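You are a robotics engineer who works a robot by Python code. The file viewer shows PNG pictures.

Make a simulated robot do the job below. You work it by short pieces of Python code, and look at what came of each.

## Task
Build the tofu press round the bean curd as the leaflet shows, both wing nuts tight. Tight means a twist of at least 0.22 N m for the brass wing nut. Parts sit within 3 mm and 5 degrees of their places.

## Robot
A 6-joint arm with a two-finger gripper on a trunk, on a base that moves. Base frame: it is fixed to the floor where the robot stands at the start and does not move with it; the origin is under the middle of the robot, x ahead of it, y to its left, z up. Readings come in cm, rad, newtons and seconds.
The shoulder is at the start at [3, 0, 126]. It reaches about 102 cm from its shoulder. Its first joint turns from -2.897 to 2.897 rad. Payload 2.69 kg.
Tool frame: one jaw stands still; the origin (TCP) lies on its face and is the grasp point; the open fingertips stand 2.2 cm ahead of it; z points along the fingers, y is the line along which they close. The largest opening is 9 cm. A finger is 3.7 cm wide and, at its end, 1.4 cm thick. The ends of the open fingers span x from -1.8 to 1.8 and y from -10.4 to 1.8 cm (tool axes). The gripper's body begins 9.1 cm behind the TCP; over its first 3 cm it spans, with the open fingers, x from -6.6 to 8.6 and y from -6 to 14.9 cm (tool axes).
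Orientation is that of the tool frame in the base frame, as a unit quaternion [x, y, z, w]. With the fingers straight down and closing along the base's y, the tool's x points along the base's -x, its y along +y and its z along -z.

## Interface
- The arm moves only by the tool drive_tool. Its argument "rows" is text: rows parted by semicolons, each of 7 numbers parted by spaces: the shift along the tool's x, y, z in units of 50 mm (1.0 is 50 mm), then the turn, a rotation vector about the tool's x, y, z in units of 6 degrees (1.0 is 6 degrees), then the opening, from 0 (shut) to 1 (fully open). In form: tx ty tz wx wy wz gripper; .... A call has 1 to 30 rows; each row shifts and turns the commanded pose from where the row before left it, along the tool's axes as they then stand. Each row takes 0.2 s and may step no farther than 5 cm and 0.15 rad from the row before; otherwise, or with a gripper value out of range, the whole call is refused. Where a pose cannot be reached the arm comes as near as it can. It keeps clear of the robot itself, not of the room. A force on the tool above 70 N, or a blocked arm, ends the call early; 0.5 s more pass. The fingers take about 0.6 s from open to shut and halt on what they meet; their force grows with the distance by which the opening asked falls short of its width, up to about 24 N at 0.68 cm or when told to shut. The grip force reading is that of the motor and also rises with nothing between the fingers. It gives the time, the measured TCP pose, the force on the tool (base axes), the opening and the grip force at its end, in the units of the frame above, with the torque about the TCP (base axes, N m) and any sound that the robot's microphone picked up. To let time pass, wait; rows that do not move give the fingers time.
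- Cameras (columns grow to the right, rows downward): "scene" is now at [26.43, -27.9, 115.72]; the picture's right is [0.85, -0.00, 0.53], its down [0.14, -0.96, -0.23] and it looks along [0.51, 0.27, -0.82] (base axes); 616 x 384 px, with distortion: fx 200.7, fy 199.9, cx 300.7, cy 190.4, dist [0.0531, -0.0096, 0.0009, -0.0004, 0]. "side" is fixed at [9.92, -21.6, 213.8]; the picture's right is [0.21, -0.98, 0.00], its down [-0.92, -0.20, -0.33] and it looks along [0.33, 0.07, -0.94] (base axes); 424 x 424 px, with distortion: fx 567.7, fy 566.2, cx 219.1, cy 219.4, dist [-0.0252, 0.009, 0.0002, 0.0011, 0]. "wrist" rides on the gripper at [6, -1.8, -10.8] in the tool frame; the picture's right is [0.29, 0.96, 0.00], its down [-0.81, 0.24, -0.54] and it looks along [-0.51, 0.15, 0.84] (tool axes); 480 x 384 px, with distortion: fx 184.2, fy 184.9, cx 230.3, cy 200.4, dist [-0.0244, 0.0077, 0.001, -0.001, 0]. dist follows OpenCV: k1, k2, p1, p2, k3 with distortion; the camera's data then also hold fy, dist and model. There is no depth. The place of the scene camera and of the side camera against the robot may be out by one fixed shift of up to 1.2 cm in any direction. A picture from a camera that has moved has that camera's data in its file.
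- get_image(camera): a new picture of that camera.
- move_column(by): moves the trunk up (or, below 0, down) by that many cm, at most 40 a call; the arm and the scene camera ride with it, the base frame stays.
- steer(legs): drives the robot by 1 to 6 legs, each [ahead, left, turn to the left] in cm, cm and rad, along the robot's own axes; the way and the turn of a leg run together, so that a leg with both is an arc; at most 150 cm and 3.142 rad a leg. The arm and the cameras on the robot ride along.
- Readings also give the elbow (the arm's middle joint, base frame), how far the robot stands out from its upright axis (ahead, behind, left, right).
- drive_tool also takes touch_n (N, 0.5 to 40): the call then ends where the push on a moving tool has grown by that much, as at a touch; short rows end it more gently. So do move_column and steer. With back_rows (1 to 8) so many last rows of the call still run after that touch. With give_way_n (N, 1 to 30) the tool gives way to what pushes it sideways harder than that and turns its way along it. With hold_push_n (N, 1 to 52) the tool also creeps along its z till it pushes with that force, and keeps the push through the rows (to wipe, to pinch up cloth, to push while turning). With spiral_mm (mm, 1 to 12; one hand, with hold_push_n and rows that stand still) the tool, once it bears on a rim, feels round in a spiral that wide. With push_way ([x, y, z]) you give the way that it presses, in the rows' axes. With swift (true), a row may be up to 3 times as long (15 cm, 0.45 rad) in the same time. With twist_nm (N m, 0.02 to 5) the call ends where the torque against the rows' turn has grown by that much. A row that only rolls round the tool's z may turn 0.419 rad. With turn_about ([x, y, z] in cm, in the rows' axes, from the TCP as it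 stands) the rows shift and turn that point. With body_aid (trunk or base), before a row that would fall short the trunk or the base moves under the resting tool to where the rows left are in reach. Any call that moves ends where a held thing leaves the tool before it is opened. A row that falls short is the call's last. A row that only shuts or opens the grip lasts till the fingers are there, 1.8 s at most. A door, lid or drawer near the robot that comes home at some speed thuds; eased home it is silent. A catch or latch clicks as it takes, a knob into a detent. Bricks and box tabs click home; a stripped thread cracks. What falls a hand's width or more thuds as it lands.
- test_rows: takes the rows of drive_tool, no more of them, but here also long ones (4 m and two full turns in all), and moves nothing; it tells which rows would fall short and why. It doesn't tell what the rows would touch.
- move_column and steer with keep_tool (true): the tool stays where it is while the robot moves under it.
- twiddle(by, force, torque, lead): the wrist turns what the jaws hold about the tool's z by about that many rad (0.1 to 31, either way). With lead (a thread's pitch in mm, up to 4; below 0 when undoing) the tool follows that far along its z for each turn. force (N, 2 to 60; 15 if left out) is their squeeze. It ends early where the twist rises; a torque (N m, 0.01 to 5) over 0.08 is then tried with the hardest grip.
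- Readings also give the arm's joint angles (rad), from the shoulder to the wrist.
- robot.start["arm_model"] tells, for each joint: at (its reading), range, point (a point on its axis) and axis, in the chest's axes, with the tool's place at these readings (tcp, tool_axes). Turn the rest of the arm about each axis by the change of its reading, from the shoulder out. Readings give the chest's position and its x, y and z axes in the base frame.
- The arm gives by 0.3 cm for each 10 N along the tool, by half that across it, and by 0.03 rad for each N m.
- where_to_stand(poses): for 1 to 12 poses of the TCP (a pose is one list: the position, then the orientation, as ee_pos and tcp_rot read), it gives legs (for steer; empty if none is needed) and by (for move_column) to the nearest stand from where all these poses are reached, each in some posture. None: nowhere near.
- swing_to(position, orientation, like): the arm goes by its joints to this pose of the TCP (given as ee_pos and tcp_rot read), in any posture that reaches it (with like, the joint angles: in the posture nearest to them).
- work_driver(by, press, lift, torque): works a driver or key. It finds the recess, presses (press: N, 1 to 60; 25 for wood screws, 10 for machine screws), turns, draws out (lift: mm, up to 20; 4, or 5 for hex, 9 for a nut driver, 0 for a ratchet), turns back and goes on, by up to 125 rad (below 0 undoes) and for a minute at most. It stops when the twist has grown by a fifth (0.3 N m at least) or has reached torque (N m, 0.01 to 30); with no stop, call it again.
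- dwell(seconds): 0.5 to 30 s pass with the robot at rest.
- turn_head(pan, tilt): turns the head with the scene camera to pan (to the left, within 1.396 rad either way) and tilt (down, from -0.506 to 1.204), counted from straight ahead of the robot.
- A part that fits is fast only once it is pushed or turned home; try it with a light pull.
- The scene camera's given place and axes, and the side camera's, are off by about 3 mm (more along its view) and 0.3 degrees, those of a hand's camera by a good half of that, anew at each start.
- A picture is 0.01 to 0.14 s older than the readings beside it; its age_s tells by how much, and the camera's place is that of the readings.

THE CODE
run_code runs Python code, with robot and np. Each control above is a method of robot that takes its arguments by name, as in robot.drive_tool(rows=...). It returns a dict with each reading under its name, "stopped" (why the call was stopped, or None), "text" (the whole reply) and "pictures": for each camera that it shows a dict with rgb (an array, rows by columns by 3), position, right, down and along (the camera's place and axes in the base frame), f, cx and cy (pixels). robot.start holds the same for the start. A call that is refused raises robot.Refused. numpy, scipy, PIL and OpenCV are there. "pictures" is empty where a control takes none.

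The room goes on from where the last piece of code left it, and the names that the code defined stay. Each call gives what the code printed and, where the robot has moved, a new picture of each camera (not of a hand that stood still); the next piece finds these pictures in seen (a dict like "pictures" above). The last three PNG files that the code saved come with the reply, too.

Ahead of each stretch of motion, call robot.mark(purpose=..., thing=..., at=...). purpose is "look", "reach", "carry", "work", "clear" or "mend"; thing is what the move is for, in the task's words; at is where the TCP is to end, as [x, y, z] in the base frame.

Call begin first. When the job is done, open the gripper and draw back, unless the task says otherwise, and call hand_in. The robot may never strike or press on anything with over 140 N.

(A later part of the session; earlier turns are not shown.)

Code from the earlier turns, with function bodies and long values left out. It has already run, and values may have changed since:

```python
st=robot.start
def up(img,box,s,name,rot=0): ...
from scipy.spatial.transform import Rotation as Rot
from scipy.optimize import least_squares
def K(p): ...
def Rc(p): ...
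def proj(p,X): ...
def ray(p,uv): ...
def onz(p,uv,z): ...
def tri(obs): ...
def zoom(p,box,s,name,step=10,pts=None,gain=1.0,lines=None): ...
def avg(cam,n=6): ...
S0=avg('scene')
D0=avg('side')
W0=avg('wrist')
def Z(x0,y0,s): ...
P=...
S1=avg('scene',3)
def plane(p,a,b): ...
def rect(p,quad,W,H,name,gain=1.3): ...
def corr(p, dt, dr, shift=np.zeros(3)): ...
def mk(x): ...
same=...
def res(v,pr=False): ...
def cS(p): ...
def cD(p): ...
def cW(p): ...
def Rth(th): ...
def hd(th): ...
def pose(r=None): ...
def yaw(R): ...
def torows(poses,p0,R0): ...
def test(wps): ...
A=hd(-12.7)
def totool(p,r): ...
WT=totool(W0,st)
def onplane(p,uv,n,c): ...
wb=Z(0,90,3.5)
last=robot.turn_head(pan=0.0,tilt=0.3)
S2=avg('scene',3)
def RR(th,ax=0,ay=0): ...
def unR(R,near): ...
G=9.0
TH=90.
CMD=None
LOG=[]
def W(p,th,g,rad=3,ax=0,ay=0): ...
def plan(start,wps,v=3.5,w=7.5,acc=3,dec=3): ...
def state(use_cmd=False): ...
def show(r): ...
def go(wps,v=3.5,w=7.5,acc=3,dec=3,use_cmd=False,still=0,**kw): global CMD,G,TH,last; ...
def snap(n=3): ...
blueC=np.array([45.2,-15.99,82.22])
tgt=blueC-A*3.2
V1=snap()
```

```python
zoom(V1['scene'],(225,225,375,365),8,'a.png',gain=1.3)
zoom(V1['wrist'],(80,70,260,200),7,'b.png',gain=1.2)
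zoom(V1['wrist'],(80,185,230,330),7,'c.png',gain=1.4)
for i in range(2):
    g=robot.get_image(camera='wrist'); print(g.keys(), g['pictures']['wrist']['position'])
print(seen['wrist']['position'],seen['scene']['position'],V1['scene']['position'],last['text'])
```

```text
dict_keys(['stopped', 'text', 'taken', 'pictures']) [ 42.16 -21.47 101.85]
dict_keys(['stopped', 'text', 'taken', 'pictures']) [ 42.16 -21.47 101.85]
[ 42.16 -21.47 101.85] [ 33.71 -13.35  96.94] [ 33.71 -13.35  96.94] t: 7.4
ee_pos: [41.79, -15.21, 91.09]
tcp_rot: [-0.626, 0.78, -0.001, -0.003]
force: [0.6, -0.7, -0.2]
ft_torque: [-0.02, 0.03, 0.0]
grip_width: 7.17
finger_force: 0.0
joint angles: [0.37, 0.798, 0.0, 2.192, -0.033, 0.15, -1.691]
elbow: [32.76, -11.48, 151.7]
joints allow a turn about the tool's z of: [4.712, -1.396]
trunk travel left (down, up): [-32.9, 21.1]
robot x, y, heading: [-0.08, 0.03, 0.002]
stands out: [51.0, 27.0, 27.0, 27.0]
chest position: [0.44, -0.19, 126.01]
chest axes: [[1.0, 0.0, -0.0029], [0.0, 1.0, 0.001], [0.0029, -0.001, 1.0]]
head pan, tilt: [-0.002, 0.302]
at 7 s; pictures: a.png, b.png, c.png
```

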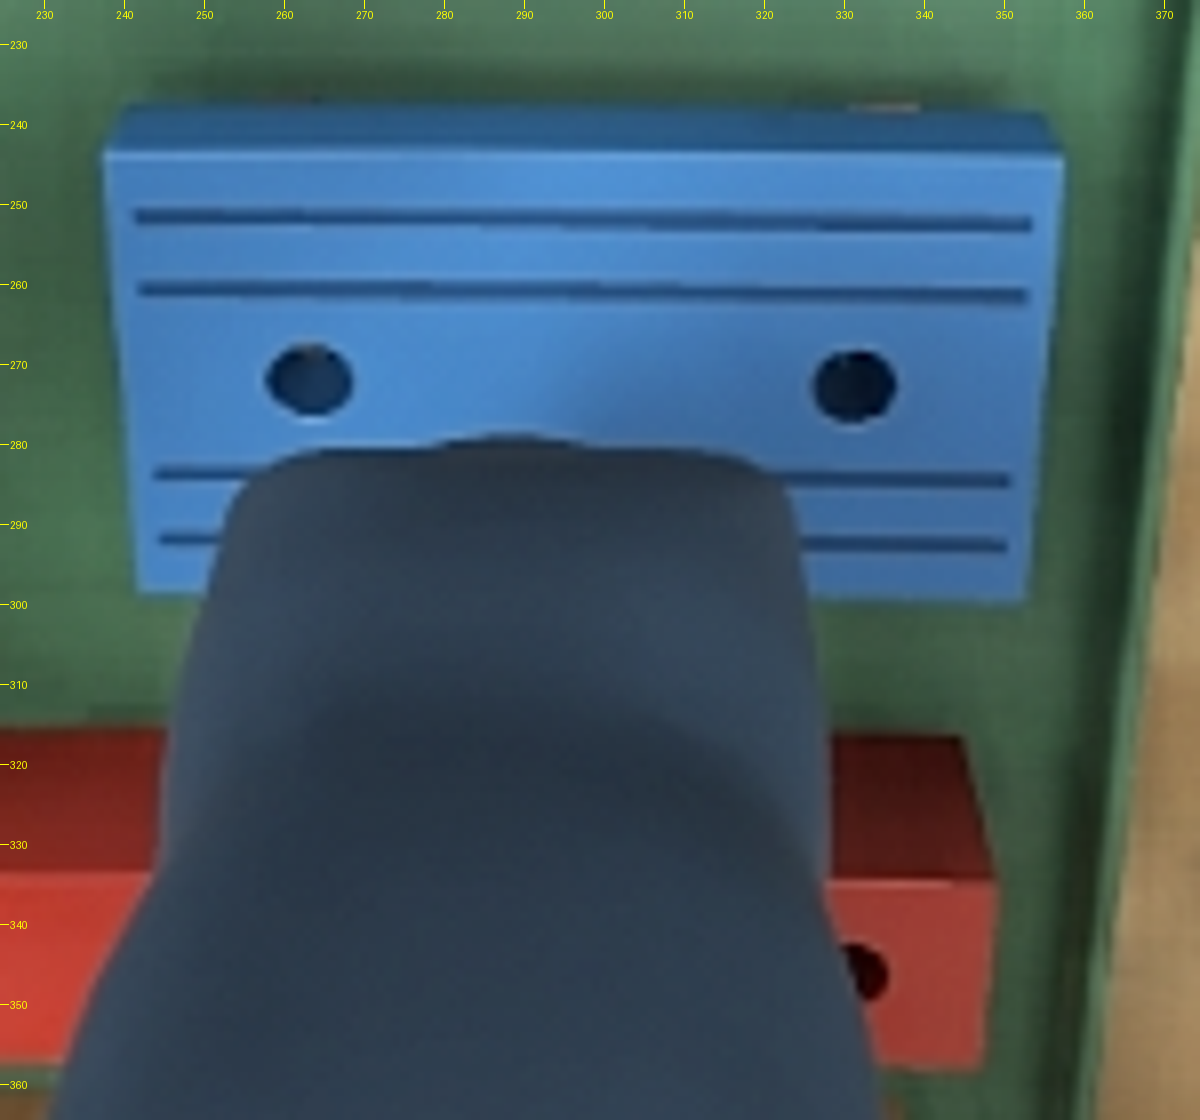

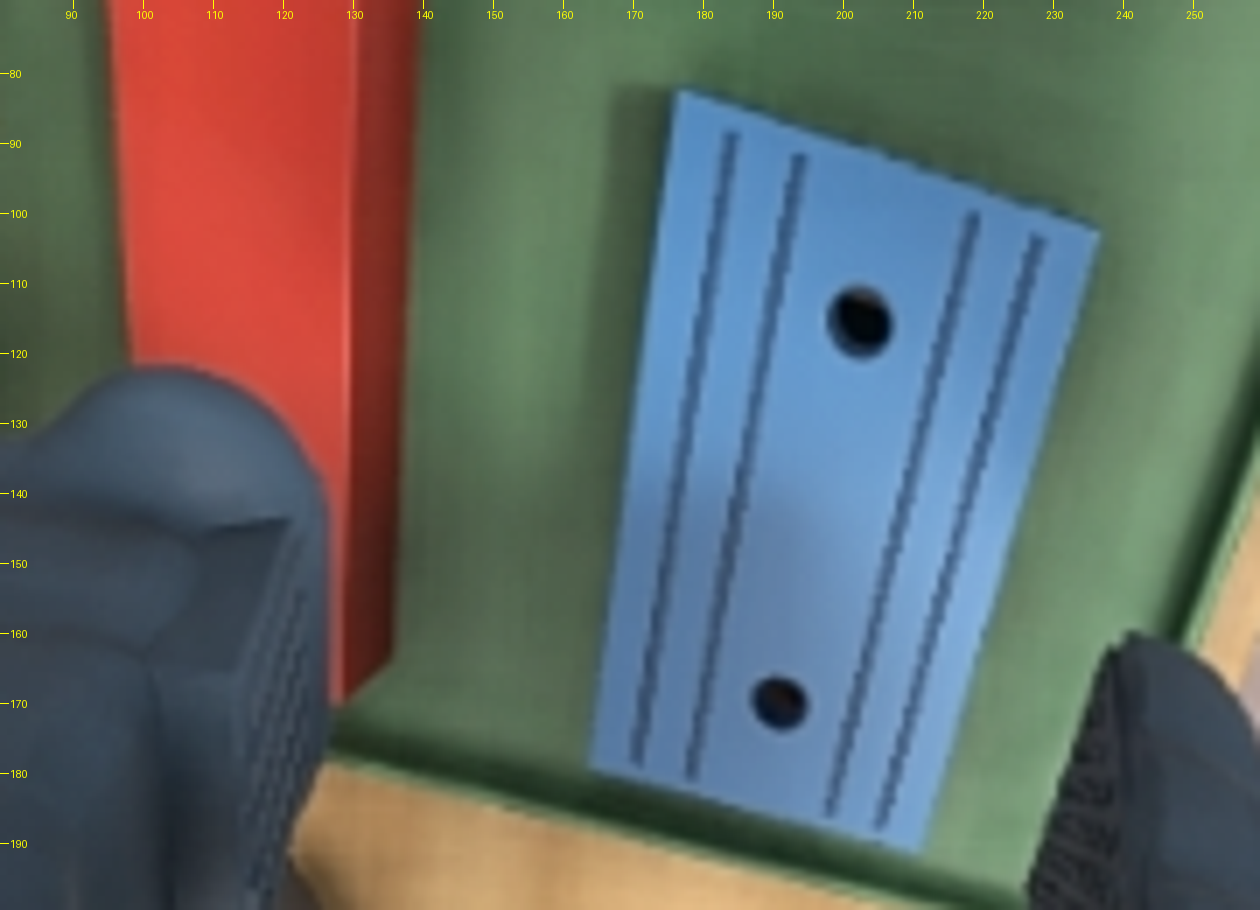

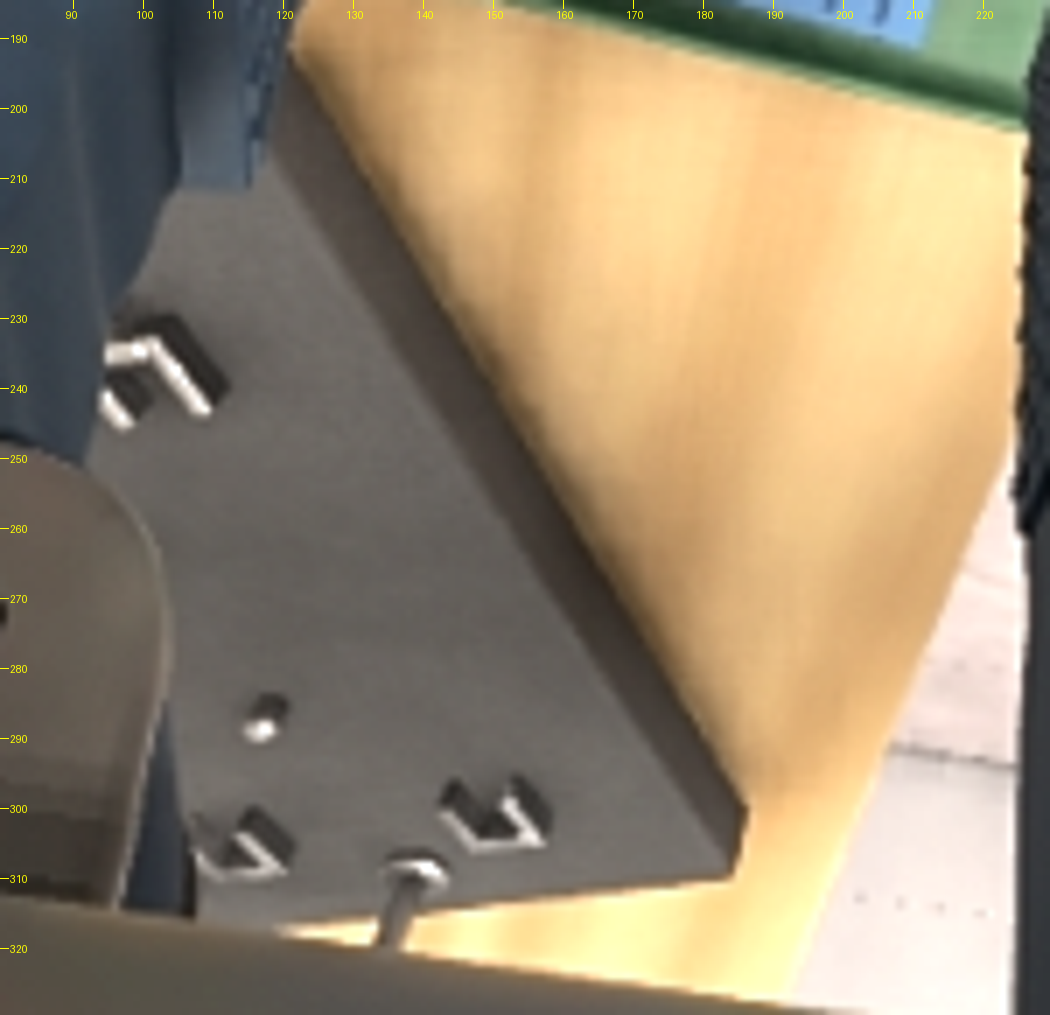

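```python
zoom(V1['scene'],(0,200,220,384),6,'a.png',gain=1.1)
zoom(V1['scene'],(376,240,616,384),5.5,'b.png',gain=1.6)
zoom(S2,(370,0,616,260),5,'c.png',gain=1.3)
```

```text
at 7 s; pictures: a.png, b.png, c.png
```

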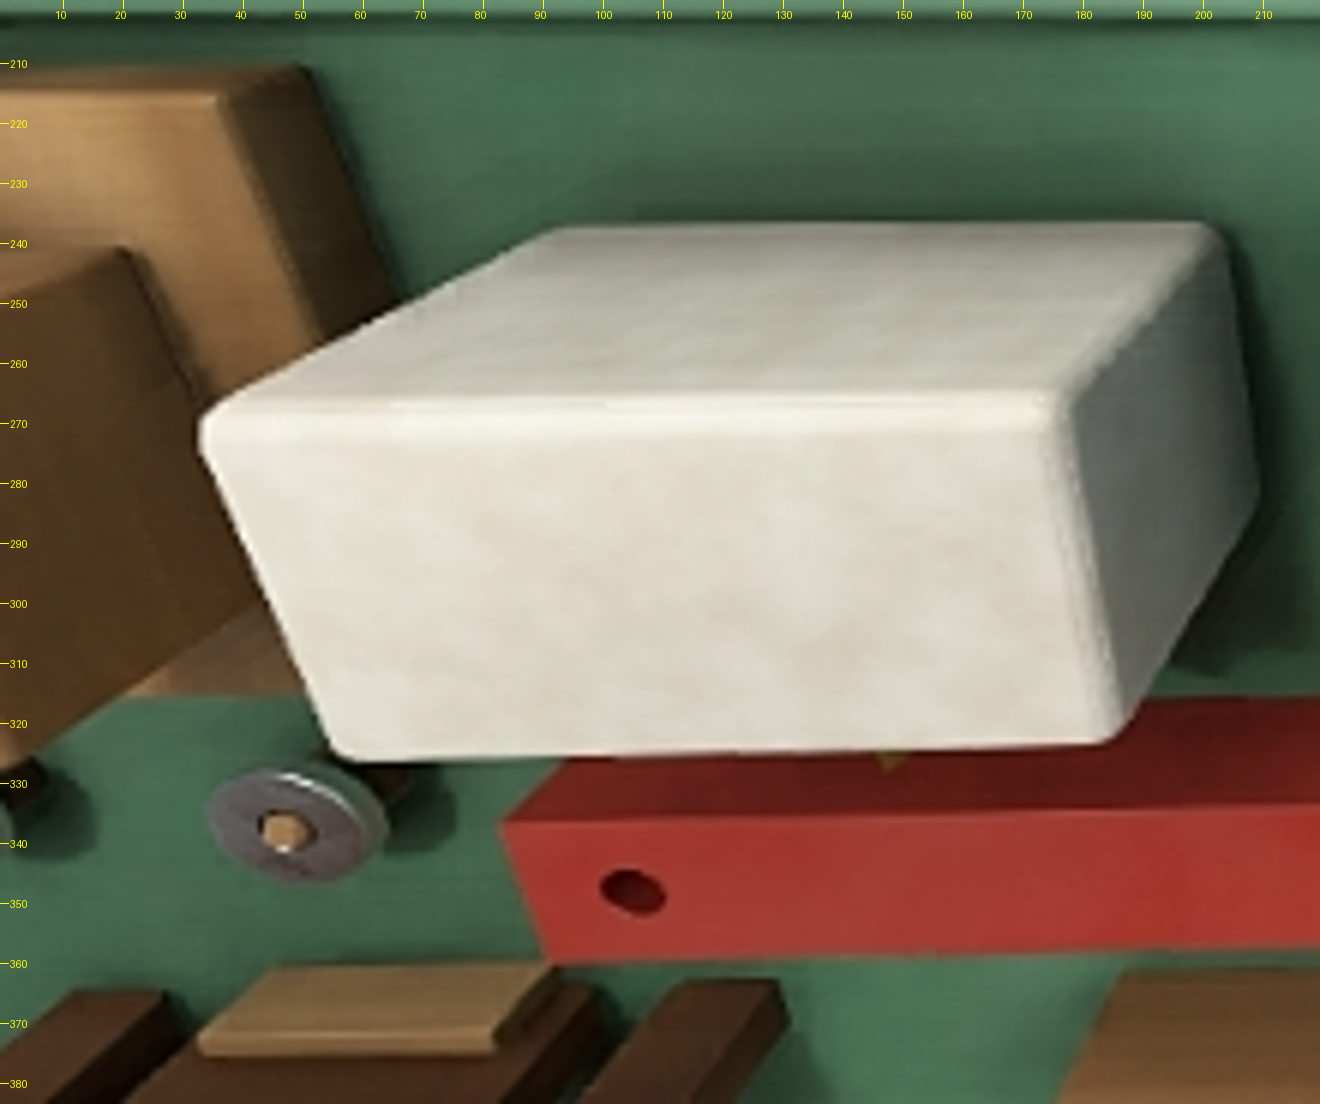

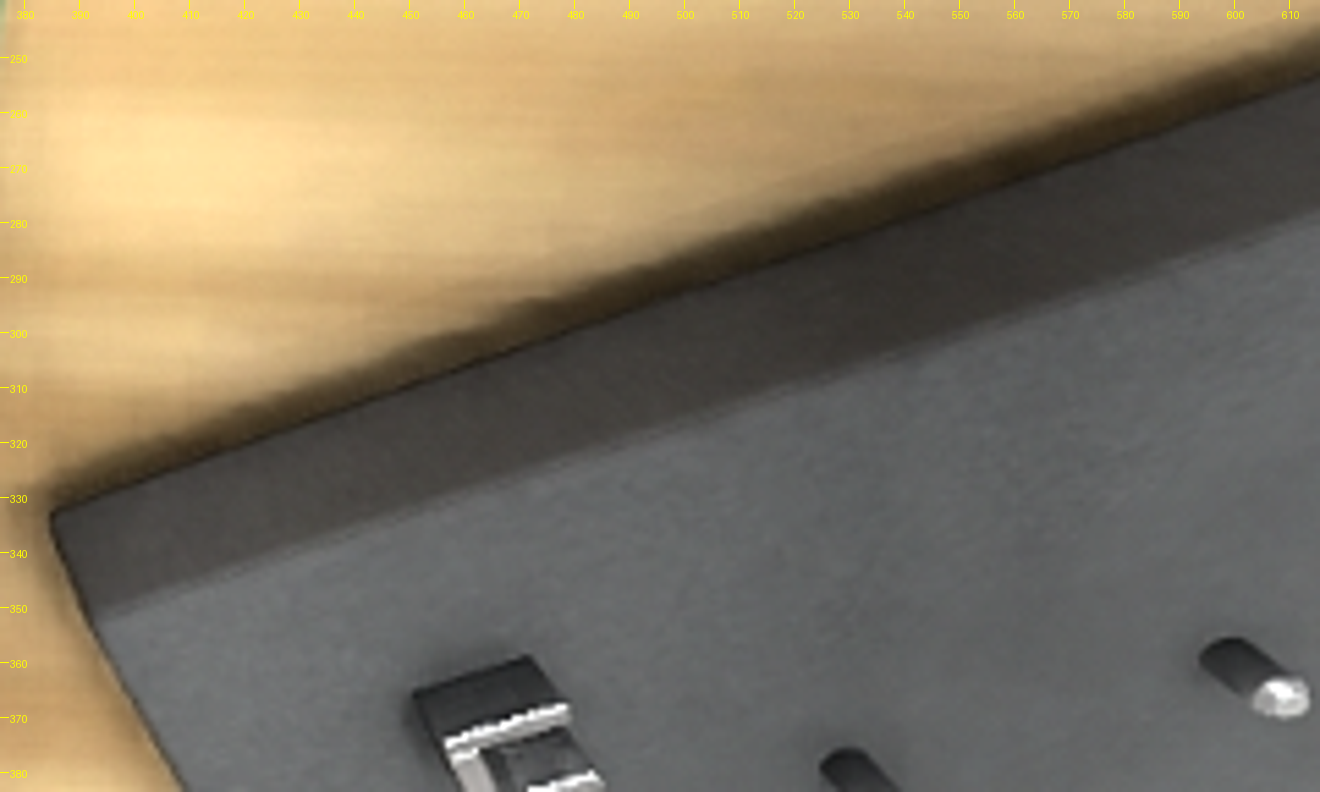

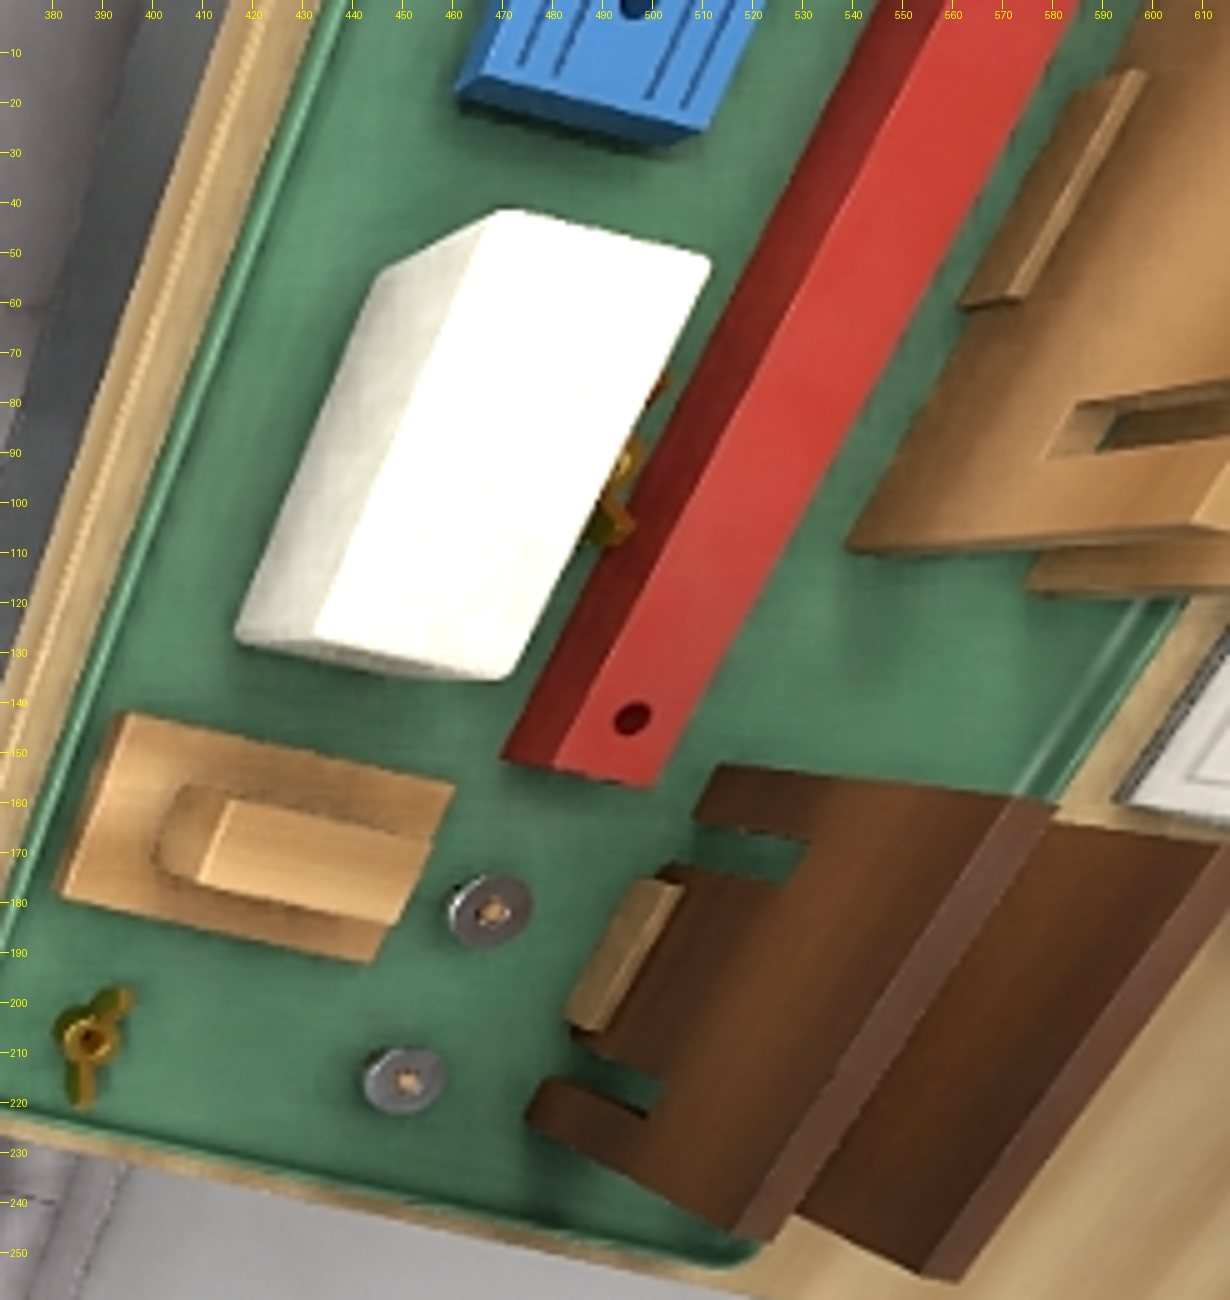

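```python
def T_of(r):
    p,R=pose(r); return p,R
STOPS={'0':st,'1':V1['r']}
VIEWS={'d':('side',None,D0),'s':('h0','0',S0),'s1':('h1','0',S1),'w':('wrist','0',W0),'s2':('h2','0',S2),'1s':('h2','1',V1['scene']),'1w':('wrist','1',V1['wrist'])}
OBS={k:dict(v) for k,v in P.items() if not k.startswith('curd')}
def add(view,z,**kw):
    for k,xy in kw.items(): OBS.setdefault(k,{})[view]=z(*xy)
add('1s',Z(225,225,8),blue_c1=(1065,156),blue_c4=(103,151),blue_c2=(1025,601),blue_c3=(138,592),blueH1=(854,386),blueH2=(310,380),blue_c4b=(125,103),g1r=(133,217),g1l=(1033,225),g2r=(138,290),g2l=(1029,297),g3r=(153,474),g3l=(1012,481),g4r=(158,539),g4l=(1008,546),red_nlb=(962,737))
add('1w',Z(80,70,7),blue_c4=(1102,233),blue_c3=(677,88),blue_c2=(588,769),blue_c1=(919,853),blueH2=(861,322),blueH1=(780,703),g1r=(1040,233),g1l=(879,830),g2r=(974,211),g2l=(829,818),g3r=(801,154),g3l=(691,779),g4r=(732,131),g4l=(637,765),red_nlb=(392,660))
add('1w',Z(80,185,7),base_FL=(733,879),pinLt=(260,728),rodLbot=(413,873))
add('1s',Z(0,200,6),redH2=(633,892),red_nr=(498,823),red_fr=(549,964),wash1=(296,829))
add('1s',Z(376,240,5.5),base_FR=(97,622),pinLt=(1281,697))
add('s2',Z(370,0,5),blue_c4=(484,72),blue_c4b=(455,92),blue_c3=(706,130),g1r=(520,67),g2r=(555,77),g3r=(649,100),g4r=(684,110),redH2=(632,718),red_nr=(554,767),red_fr=(653,788),wash1=(491,910),wash2=(404,1081),nut2=(92,1042),fol1=(456,786),fol2=(371,963),fol3=(62,897),fol4=(133,713),folh1=(434,843),folh2=(397,923),folh3=(198,882),folh4=(230,800))
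zoom(S2,(240,265,370,384),8,'a.png',gain=1.6)
SAME=[g for g in same if not g[0].startswith('curd')]
SAME[3]=SAME[3]+['g1r','g1l','g2r','g2l','g3r','g3l','g4r','g4l']; SAME[4]=SAME[4]+['red_nr','red_fr']
NOM={'wrist':totool(W0,st),'h0':totool(S0,st),'h1':totool(S1,st),'h2':totool(S2,st)}
NOM['wrist']['position']=np.array([6,-1.8,-10.8]); NOM['h2']['position']=np.array([0.02,8.3,-5.81])
# moving jaw pivot from two openings
WTn=NOM['wrist']
wv=Z(80,70,7)
for x in(1.6,1.85,2.1,2.4):
    a=[onplane(WTn,wb(*q),[1,0,0],x)[0,1:] for q in[(290,170),(285,258),(305,427)]]
    b=[onplane(WTn,q,[1,0,0],x)[0,1:] for q in[wv(290,520),wv(235,672),Z(80,185,7)(250,188)]]
    a=np.array(a);b=np.array(b)
    f=lambda v:((a-v[:2])@np.array([[np.cos(v[2]),np.sin(v[2])],[-np.sin(v[2]),np.cos(v[2])]])+v[:2]-b).ravel()
    s=least_squares(f,[-3,-9,0]); print(x,np.round(a,2).tolist(),np.round(b,2).tolist(),np.round(s.x[:2],2),np.degrees(s.x[2]),s.cost)
```

```text
1.6 [[-8.39, -1.28], [-6.91, -3.68], [-5.06, -6.3]] [[-6.78, -0.68], [-5.89, -3.2], [-4.37, -6.01]] [ -3.4  -10.44] -9.172761307656788 0.014861933685587235
1.85 [[-8.01, -1.82], [-6.62, -4.08], [-4.87, -6.56]] [[-6.49, -1.26], [-5.65, -3.63], [-4.22, -6.29]] [ -3.31 -10.46] -9.172761471768473 0.013221056451447938
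2.1 [[-7.64, -2.36], [-6.33, -4.49], [-4.69, -6.81]] [[-6.21, -1.83], [-5.42, -4.06], [-4.07, -6.56]] [ -3.22 -10.48] -9.172761532537798 0.011676136950299173
2.4 [[-7.19, -3.01], [-5.98, -4.97], [-4.47, -7.12]] [[-5.87, -2.52], [-5.14, -4.58], [-3.9, -6.88]] [ -3.11 -10.5 ] -9.1727614985974 0.009948897756467604
at 7 s; pictures: a.png
```

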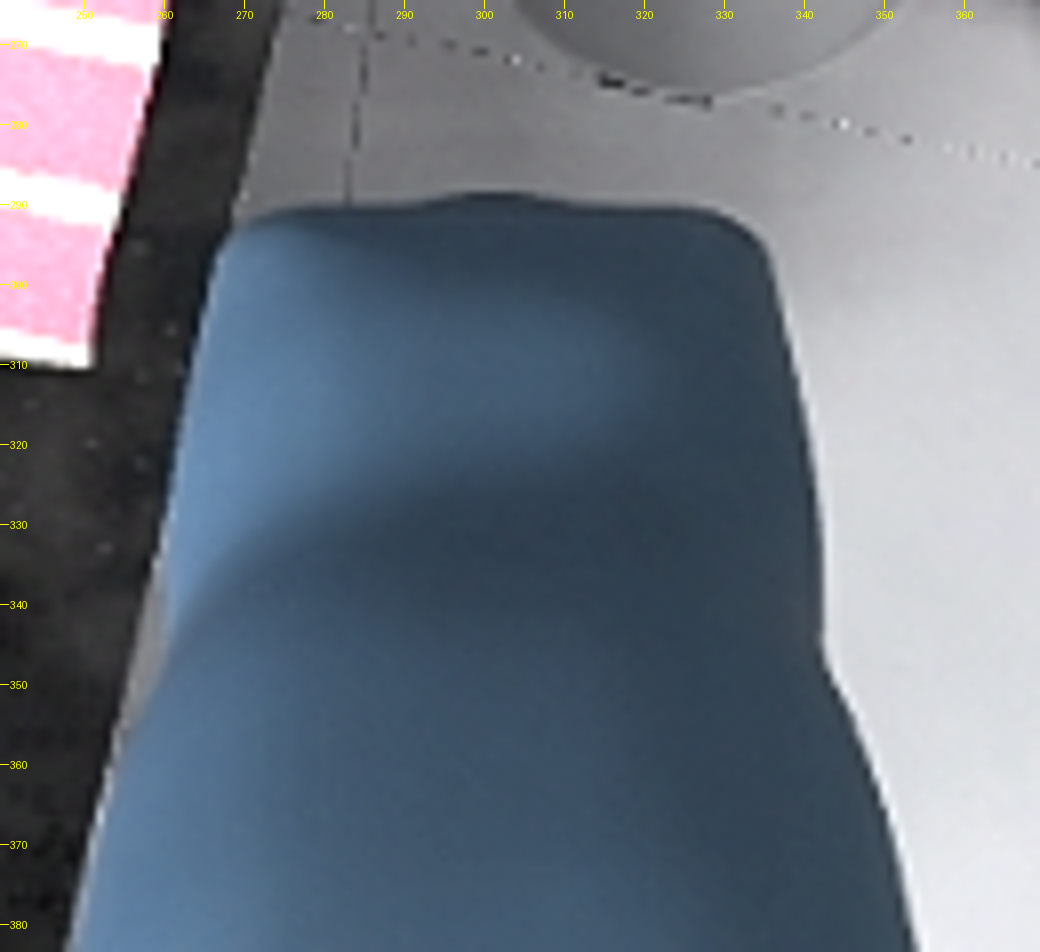

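```python
TOBS={'bump':{'s2':Z(240,265,8)(495,191),'1s':Z(225,225,8)(515,435)},'tipW':{'w':wb(842,247)}}
TPRI={'bump':([0,.7,2.2],[.02,.5,.1]),'tipW':([1.85,0.05,2.2],[.15,.15,.1])}
VERT=[('rodLtop','rodLbot'),('rodRtop','rodRbot'),('blue_c4','blue_c4b')]
from scipy.sparse import lil_matrix
def place(q,T,shift=np.zeros(3)):
    p,R=T; o=dict(q); o['position']=p+R@q['position']+shift
    for k in('right','down','along'): o[k]=R@q[k]
    return o
BA={}
def runBA(pr=True,only=None):
    global BA
    blocks={}; init=[]; 
    def reg(n,v):
        v=np.array(BA.get('x',{}).get(n,v),float); blocks[n]=slice(len(init),len(init)+len(v)); init.extend(v)
    for n in['Mw','Ms','Md','h0','h1','h2']: reg(n,np.zeros(6))
    reg('s',np.zeros(3))
    for k in STOPS: reg('T'+k,np.zeros(6))
    for k,o in OBS.items():
        reg('P'+k,BA['x']['P'+k] if 'P'+k in BA.get('x',{}) else tri([(VIEWS[c][2],uv) for c,uv in o.items()])[0] if len(o)>1 else GUESS[k])
    for k in TOBS: reg('Q'+k,TPRI[k][0])
    def build(v):
        g=lambda n:v[blocks[n]]
        T={}
        for k,r in STOPS.items():
            p,R=pose(r); d=g('T'+k); T[k]=(p+d[:3],Rot.from_rotvec(d[3:]).as_matrix()@R)
        M={'wrist':corr(NOM['wrist'],g('Mw')[:3],g('Mw')[3:])}
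        for h in('h0','h1','h2'):
            d=g('Ms')+g(h); M[h]=corr(NOM[h],d[:3],d[3:])
        C={}
        for n,(kind,k,p) in VIEWS.items():
            C[n]=corr(p,g('Md')[:3],g('Md')[3:],g('s')) if kind=='side' else place(M[kind],T[k],np.zeros(3) if kind=='wrist' else g('s'))
        return g,T,M,C
    byview={n:[(k,o[n]) for k,o in OBS.items() if n in o] for n in VIEWS}
    def res(v):
        g,T,M,C=build(v)
        r=[g('Mw')/np.r_[.15,.15,.25,[.003]*3],g('Ms')/np.r_[.25,.25,.4,[.005]*3],g('Md')/np.r_[.25,.25,.4,[.005]*3],g('s')/.6]
        r+=[g(h)/np.r_[[.08]*3,[.002]*3] for h in('h0','h1','h2')]
        r+=[g('T'+k)/np.r_[[.1]*3,[.003]*3] for k in STOPS]
        for n,l in byview.items():
            if l: r.append(((proj(C[n],[g('P'+k) for k,_ in l])-np.array([u for _,u in l]))/.3).ravel())
        for k,o in TOBS.items():
            q=g('Q'+k); r.append((q-TPRI[k][0])/TPRI[k][1])
            for n,uv in o.items():
                p,R=T[VIEWS[n][1]]; r.append((proj(C[n],p+R@q)[0]-uv)/.3)
        for s_ in SAME:
            z=np.array([g('P'+k)[2] for k in s_]); r.append((z-z.mean())/.02)
        for a,b in VERT: r.append((g('P'+a)[:2]-g('P'+b)[:2])/.04)
        return np.concatenate(r)
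    s=least_squares(res,np.array(init),loss='soft_l1',f_scale=1.5,x_scale='jac',max_nfev=40)
    g,T,M,C=build(s.x)
    BA=dict(x={n:g(n).copy() for n in blocks},T=T,M=M,C=C,s=g('s').copy(),P={k:g('P'+k).copy() for k in OBS})
    if pr:
        print('cost',s.cost)
        for n in blocks:
            if n[0]!='P': print(n,np.round(g(n),3))
        for k,o in OBS.items():
            if only is None or any(k.startswith(t) for t in only):
                print(f'{k:9s}',np.round(g('P'+k),2),' '.join(f'{c}:{np.linalg.norm(proj(C[c],g("P"+k))[0]-uv):.1f}' for c,uv in o.items()))
np.set_printoptions(suppress=True,linewidth=200)
import time; t0=time.time(); runBA(); print(time.time()-t0)
print({k:np.round(m['position'],2) for k,m in BA['M'].items()})
```

```text
cost 67.66105028384627
Mw [-0.064 -0.035 -0.069 -0.001  0.001  0.001]
Ms [-0.017 -0.06  -0.083 -0.002 -0.001 -0.001]
Md [ 0.034  0.105 -0.168 -0.004  0.002 -0.002]
h0 [ 0.029  0.032 -0.024  0.001  0.     0.   ]
h1 [ 0.009 -0.016 -0.015 -0.     0.001 -0.001]
h2 [-0.042 -0.022  0.036 -0.001 -0.001  0.   ]
s [0.033 0.682 0.23 ]
T0 [-0.     0.034 -0.009 -0.    -0.001 -0.   ]
T1 [ 0.017 -0.024  0.005  0.001  0.001  0.   ]
Qbump [0.001 1.226 2.238]
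QtipW [1.66  0.176 2.17 ]
base_FL   [48.61 16.94 82.75] d:0.2 s:0.2 w:0.1 s1:0.3 1w:0.2
base_BL   [64.66 21.59 82.75] d:0.1 s:0.2 w:0.1 s1:0.3
base_BR   [72.02 -3.95 82.75] d:0.5 s:0.2 s1:0.5
base_FR   [55.88 -8.72 82.75] d:0.7 s:0.5 s1:1.2 1s:0.3
pinL      [59.5   9.36 83.35] d:0.2 s:0.2 w:0.1 s1:0.1
pinR      [61.14  3.63 83.35] d:0.0 s:0.1 w:0.1 s1:0.0
rodLtop   [57.29 16.76 97.01] d:0.2 s:0.4 w:0.4 s1:0.4
rodRtop   [63.23 -3.93 97.01] d:0.4 s:0.1 s1:0.1
rodLbot   [57.3  16.76 83.14] d:0.6 s:0.1 w:0.1 s1:0.5 1w:0.6
rodRbot   [63.21 -3.93 83.17] d:0.3 s:0.4 s1:0.4
blueH1    [ 46.16 -12.87  82.37] d:0.3 s:0.3 w:0.2 s1:0.1 1s:0.2 1w:0.2
blueH2    [ 44.84 -18.69  82.37] d:0.3 s:0.1 s1:0.2 1s:0.1 1w:0.2
blue_c1   [ 43.81 -10.23  82.36] d:0.2 s:0.3 w:0.7 s1:0.2 1s:0.3 1w:0.4
blue_c2   [ 49.42 -11.49  82.37] d:0.2 s:0.3 s1:0.2 1s:0.2 1w:0.2
blue_c3   [ 47.2  -21.35  82.36] d:0.2 s:0.3 s1:0.3 1s:0.3 1w:0.2 s2:0.1
blue_c4   [ 41.58 -20.07  82.37] d:0.3 s:0.6 1s:0.3 1w:0.1 s2:0.2
redH1     [ 54.28 -14.36  82.56] d:0.0 s:0.3 s1:0.2
redH2     [ 49.53 -35.39  82.56] d:0.1 s:0.2 w:0.2 s1:0.1 1s:0.2 s2:0.3
wash1     [ 47.96 -41.37  81.57] d:0.2 s:0.3 w:0.2 1s:0.5 s2:0.4
wash2     [ 46.6  -47.23  81.57] d:0.2 w:0.2 s:0.4 s2:0.3
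nut2      [ 36.14 -45.86  81.67] d:0.3 w:0.1 s2:0.1
fol1      [ 45.85 -37.36  81.73] d:0.3 s:0.1 s2:0.3
fol2      [ 44.57 -43.06  81.74] d:0.1 s:0.5 w:0.5 s2:0.3
fol3      [ 34.51 -40.81  81.74] d:0.1 s:0.1 w:0.6 s2:0.2
fol4      [ 35.88 -35.09  81.74] d:0.2 s:0.6 s2:0.3
folh1     [ 43.32 -38.53  84.68] d:0.4 s:0.4 s2:0.2
folh2     [ 42.85 -40.9   84.68] d:0.4 s:0.5 s2:0.2
folh3     [ 37.09 -39.68  84.68] d:0.4 s:0.2 s2:0.2
folh4     [ 37.6  -37.28  84.68] d:0.7 s:0.5 s2:0.2
nut1      [ 47.56 -28.52  81.67] d:0.1 s1:0.0
blue_c4b  [ 41.57 -20.07  81.49] 1s:0.1 s2:0.1
g1r       [ 42.42 -19.99  82.37] 1s:0.1 1w:0.2 s2:0.1
g1l       [ 44.54 -10.68  82.37] 1s:0.1 1w:0.2
g2r       [ 43.31 -20.2   82.37] 1s:0.0 1w:0.0 s2:0.1
g2l       [ 45.41 -10.85  82.37] 1s:0.1 1w:0.1
g3r       [ 45.63 -20.71  82.38] 1s:0.2 1w:0.2 s2:0.1
g3l       [ 47.73 -11.39  82.37] 1s:0.1 1w:0.1
g4r       [ 46.51 -20.92  82.37] 1s:0.1 1w:0.2 s2:0.2
g4l       [ 48.61 -11.57  82.37] 1s:0.1 1w:0.2
red_nlb   [ 53.22 -12.47  80.66] 1s:0.0 1w:0.0
pinLt     [59.53  9.32 83.48] 1w:0.2 1s:0.1
red_nr    [ 47.76 -36.69  82.55] 1s:0.2 s2:0.2
red_fr    [ 50.67 -37.36  82.56] 1s:0.1 s2:0.1
15.836616516113281
{'wrist': array([  6.05,  -1.88, -10.84]), 'h0': array([-4.69, 14.16, -8.62]), 'h1': array([ -8.59,  14.21, -13.81]), 'h2': array([ 0.08,  8.39, -5.83])}
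at 7 s; pictures: none, as the robot has not moved
```

```python
Mw=BA['M']['wrist']
out=[(40,430),(80,392),(125,370),(165,365),(220,378),(270,412),(305,455),(326,505),(330,570),(328,700),(290,520),(200,533),(235,672)]
for x in(1.85,1.4,0.9):
    print(x,np.round([onplane(Mw,wv(*q),[1,0,0],x)[0,1:] for q in out],2).tolist())
zoom(V1['wrist'],(0,100,170,270),7,'a.png',gain=2.2)
zoom(W0,(0,100,170,270),7,'b.png',gain=1.5)
zoom(V1['wrist'],(200,145,330,275),8,'c.png',gain=2.2)
```

```text
1.85 [[-8.6, -0.83], [-8.91, 0.16], [-9.02, 0.95], [-8.92, 1.36], [-8.49, 1.43], [-7.81, 0.93], [-7.14, 0.16], [-6.55, -0.75], [-6.0, -1.87], [-5.2, -3.65], [-6.6, -1.21], [-6.9, -1.84], [-5.76, -3.6]]
1.4 [[-9.32, 0.25], [-9.66, 1.33], [-9.79, 2.21], [-9.67, 2.67], [-9.2, 2.75], [-8.44, 2.19], [-7.71, 1.34], [-7.05, 0.33], [-6.45, -0.91], [-5.55, -2.88], [-7.1, -0.18], [-7.44, -0.88], [-6.18, -2.82]]
0.9 [[-10.12, 1.44], [-10.5, 2.64], [-10.64, 3.62], [-10.51, 4.12], [-9.98, 4.21], [-9.15, 3.6], [-8.34, 2.65], [-7.61, 1.54], [-6.94, 0.16], [-5.95, -2.02], [-7.67, 0.97], [-8.04, 0.19], [-6.64, -1.96]]
at 7 s; pictures: a.png, b.png, c.png
```

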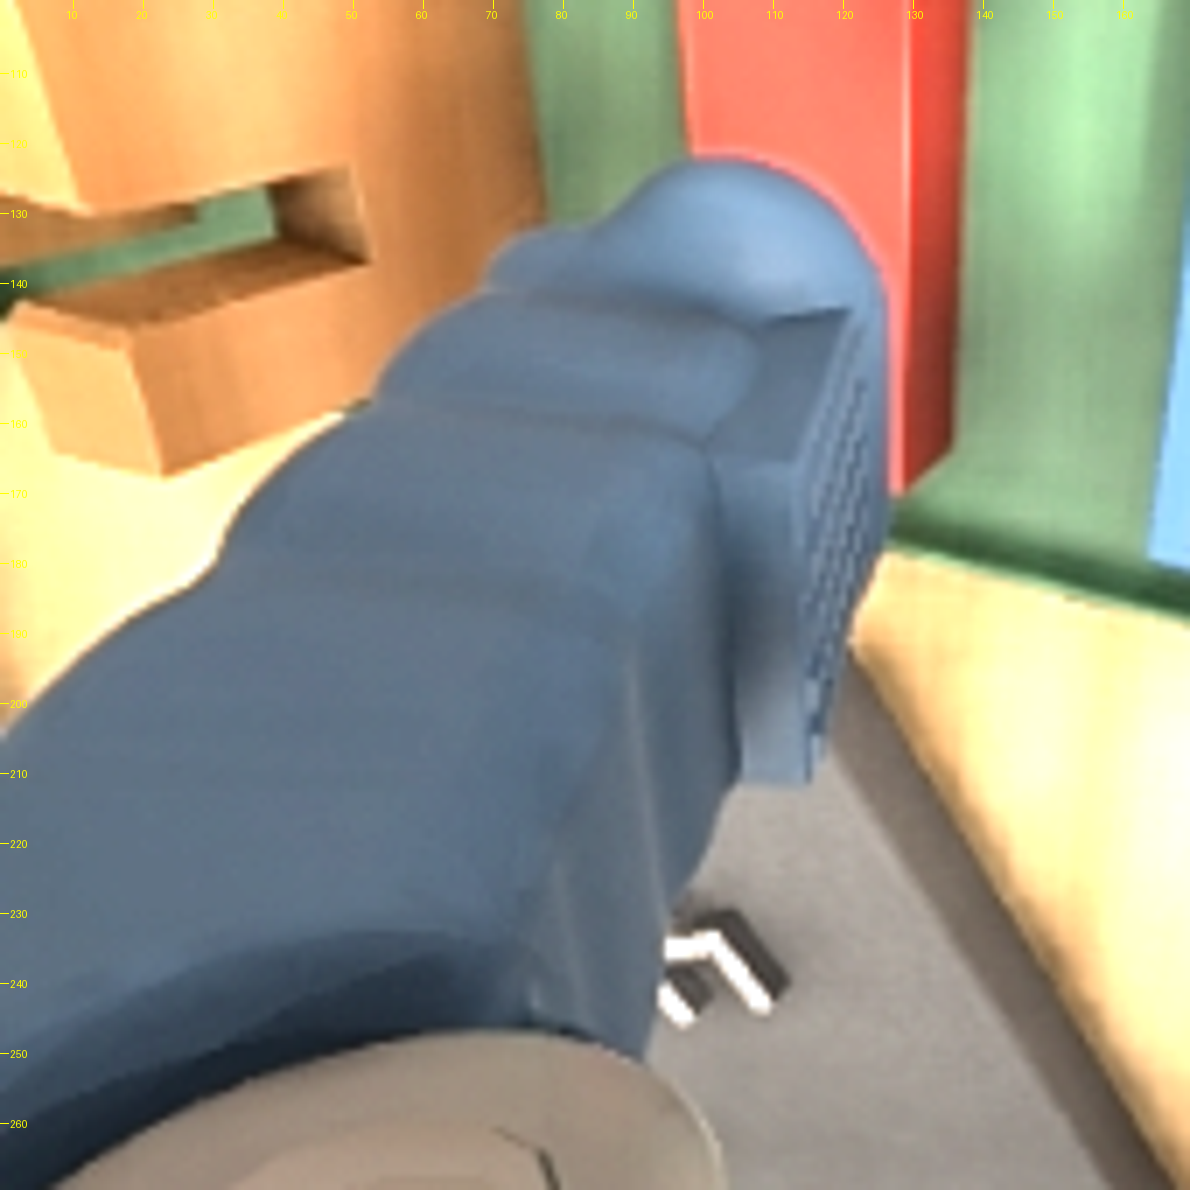

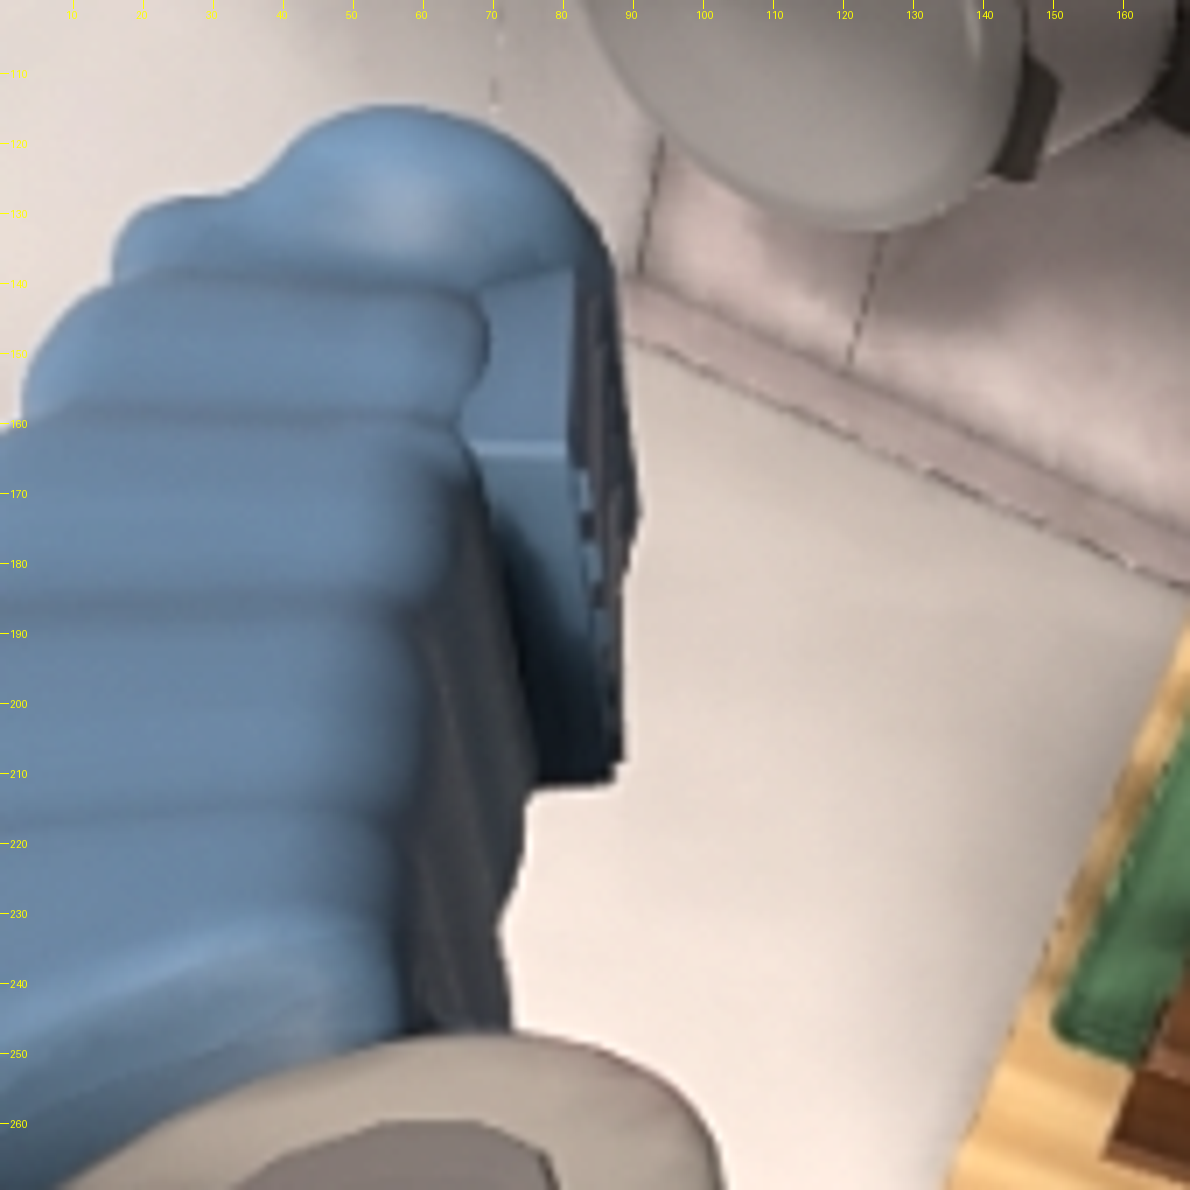

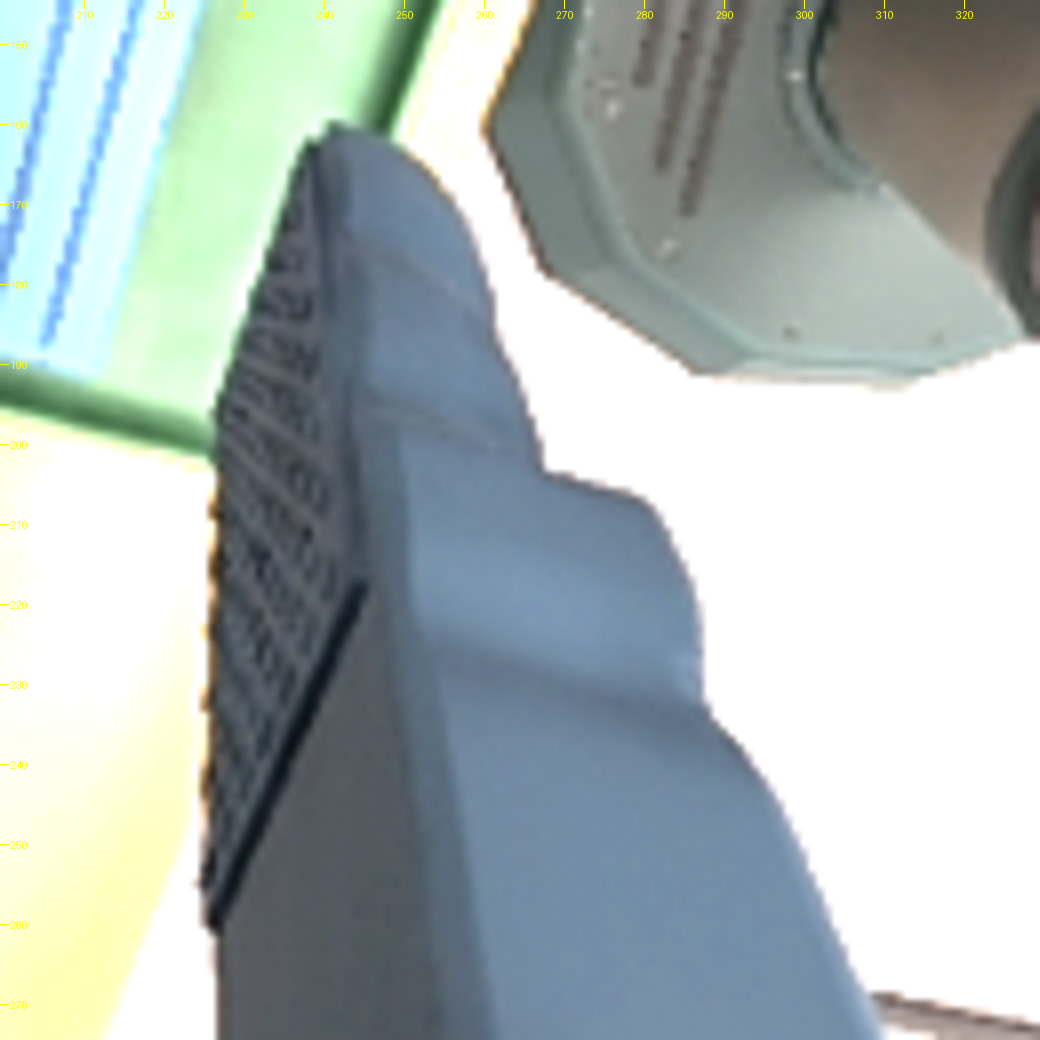

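```python
zf=Z(0,100,7)
sil={7.17:[(620,203),(660,168),(715,157),(770,168),(820,200),(860,245),(885,295),(889,400),(889,500),(882,560)],9.0:[(270,168),(320,120),(390,103),(470,115),(540,155),(590,210),(615,270),(625,380),(637,490),(636,530)]}
cor={7.17:[(849,311),(797,462),(812,780)],9.0:[(577,266),(570,452),(615,780)]}
def rot2(p,piv,a): 
    c,s=np.cos(a),np.sin(a); d=np.array(p)-piv; return piv+np.array([c*d[0]-s*d[1],s*d[0]+c*d[1]])
def segdist(o,d,c,h):
    xs=np.linspace(-h,h,201); Pp=np.c_[xs,np.full(201,c[0]),np.full(201,c[1])]-o
    return np.min(np.linalg.norm(Pp-np.outer(Pp@d,d),axis=1))
def f(v,pr=False):
    piv=v[0:2];a=v[2];c=v[3:5];r_=v[5];h=v[6];Ap=v[7:9];Bp=v[9:11];w=v[11];o=[]
    for op,an in((7.17,0),(9.0,a)):
        cc=rot2(c,piv,an)
        for q in sil[op]: o.append((segdist(Mw['position'],ray(Mw,zf(*q))[0],cc,h)-r_)/.03)
        for q,X in zip(cor[op],[np.r_[w,rot2(Ap,piv,an)],np.r_[w,rot2(Bp,piv,an)],np.r_[-w,rot2(Bp,piv,an)]]): o+=list((proj(Mw,X)[0]-zf(*q))/.5)
        if pr: print(op,'centre',cc,'inner',cc[0]+r_)
    return np.array(o)
s=least_squares(f,[-3.3,-10.5,.16,-8.3,.5,1,.9,-6.6,-1.2,-5.7,-3.6,1.8],diff_step=1e-4); print(np.round(s.x,3),s.cost); print(np.round(f(s.x,True),1))
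JAW=s.x.copy()
for an in np.radians([0,-4,-7,-10,-15,-20,-25,-30,-35]):
    c=rot2(s.x[3:5],s.x[:2],an); print(round(np.degrees(an)),np.round(c,2),'gap',round(-c[0]-s.x[5],2),'tip',round(c[1]+s.x[5],2),np.round(rot2(s.x[7:9],s.x[:2],an),2),np.round(rot2(s.x[9:11],s.x[:2],an),2))
```

```text
[-4.686 -8.624  0.206 -8.171  0.259  1.041  1.141 -7.2    0.015 -6.172 -2.798  1.339] 13.957812010281632
7.17 centre [-8.17080755  0.25867245] inner -7.130208666919371
9.0 centre [-9.91466997 -0.64230096] inner -8.874071087679326
[-1.   0.1  0.2 -0.4 -1.9 -2.1  0.   1.   1.1  0.3  0.3 -1.1  0.2  2.  -0.4  0.4 -0.5  0.6  1.3  1.5  0.5 -0.2  0.5 -0.  -0.  -1.1 -0.2  1.  -0.3 -1.8  0.3 -0.4]
0 [-8.17  0.26] gap 7.13 tip 1.3 [-7.2   0.02] [-6.17 -2.8 ]
-4 [-7.54  0.48] gap 6.5 tip 1.52 [-6.59  0.17] [-5.76 -2.71]
-7 [-7.06  0.62] gap 6.02 tip 1.66 [-6.13  0.26] [-5.45 -2.66]
-10 [-6.58  0.73] gap 5.53 tip 1.77 [-5.66  0.32] [-5.14 -2.63]
-15 [-5.75  0.86] gap 4.71 tip 1.9 [-4.88  0.37] [-4.61 -2.61]
-20 [-4.92  0.91] gap 3.88 tip 1.96 [-4.09  0.35] [-4.09 -2.64]
-25 [-4.09  0.9 ] gap 3.05 tip 1.94 [-3.31  0.27] [-3.57 -2.72]
-30 [-3.26  0.81] gap 2.22 tip 1.85 [-2.54  0.11] [-3.06 -2.84]
-35 [-2.45  0.65] gap 1.41 tip 1.69 [-1.79 -0.11] [-2.56 -3.  ]
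at 7 s; pictures: none, as the robot has not moved
```

```python
A=hd(-12.75);B=hd(77.25)
def tcp_for(Xw,Xt,th,ax=0,ay=0): return np.array(Xw)-RR(th,ax,ay)@np.array(Xt,float)
edge=(BA['P']['blue_c1']+BA['P']['blue_c4'])/2
gp=tcp_for(edge,[0,-0.25,1.35],167.25,-4); print(gp)
go([W(gp+[0,0,3],167.25,7.0,2,ax=-4),W(gp,167.25,7.0,ax=-4)],v=2.2)
V2=snap()
def camsnow(V):
    T=pose(V['r']); return place(BA['M']['wrist'],T),place(BA['M']['h2'],T,BA['s'])
cw,cs=camsnow(V2)
pts=[BA['P'][k] for k in BA['P'] if k.startswith('blue') or k[0]=='g']
zoom(V2['wrist'],(40,20,340,280),4,'a.png',gain=1.4,pts=proj(cw,pts),step=20)
zoom(V2['scene'],(130,200,460,384),4,'b.png',gain=1.4,pts=proj(cs,pts),step=20)
```

```text
[ 42.54648256 -15.11680984  83.72757275]
6 rows; aim [ 42.55 -15.12  83.73 167.25  -4.     0.     7.  ]
t 9.3 pos [ 42.62 -15.11  83.84] ori [167.25  -3.78  -0.23] F [-0.5, 0.5, 0.7] T [0.03, 0.04, 0.02] w 7.06 ff 0.1 stopped None q [0.363, 0.998, 0.0, 2.051, -0.033, 0.152, -1.679]
  > joints allow a turn about the tool's z of: [4.712, -1.396]
at 9 s; pictures: scene, wrist, side, a.png, b.png
```

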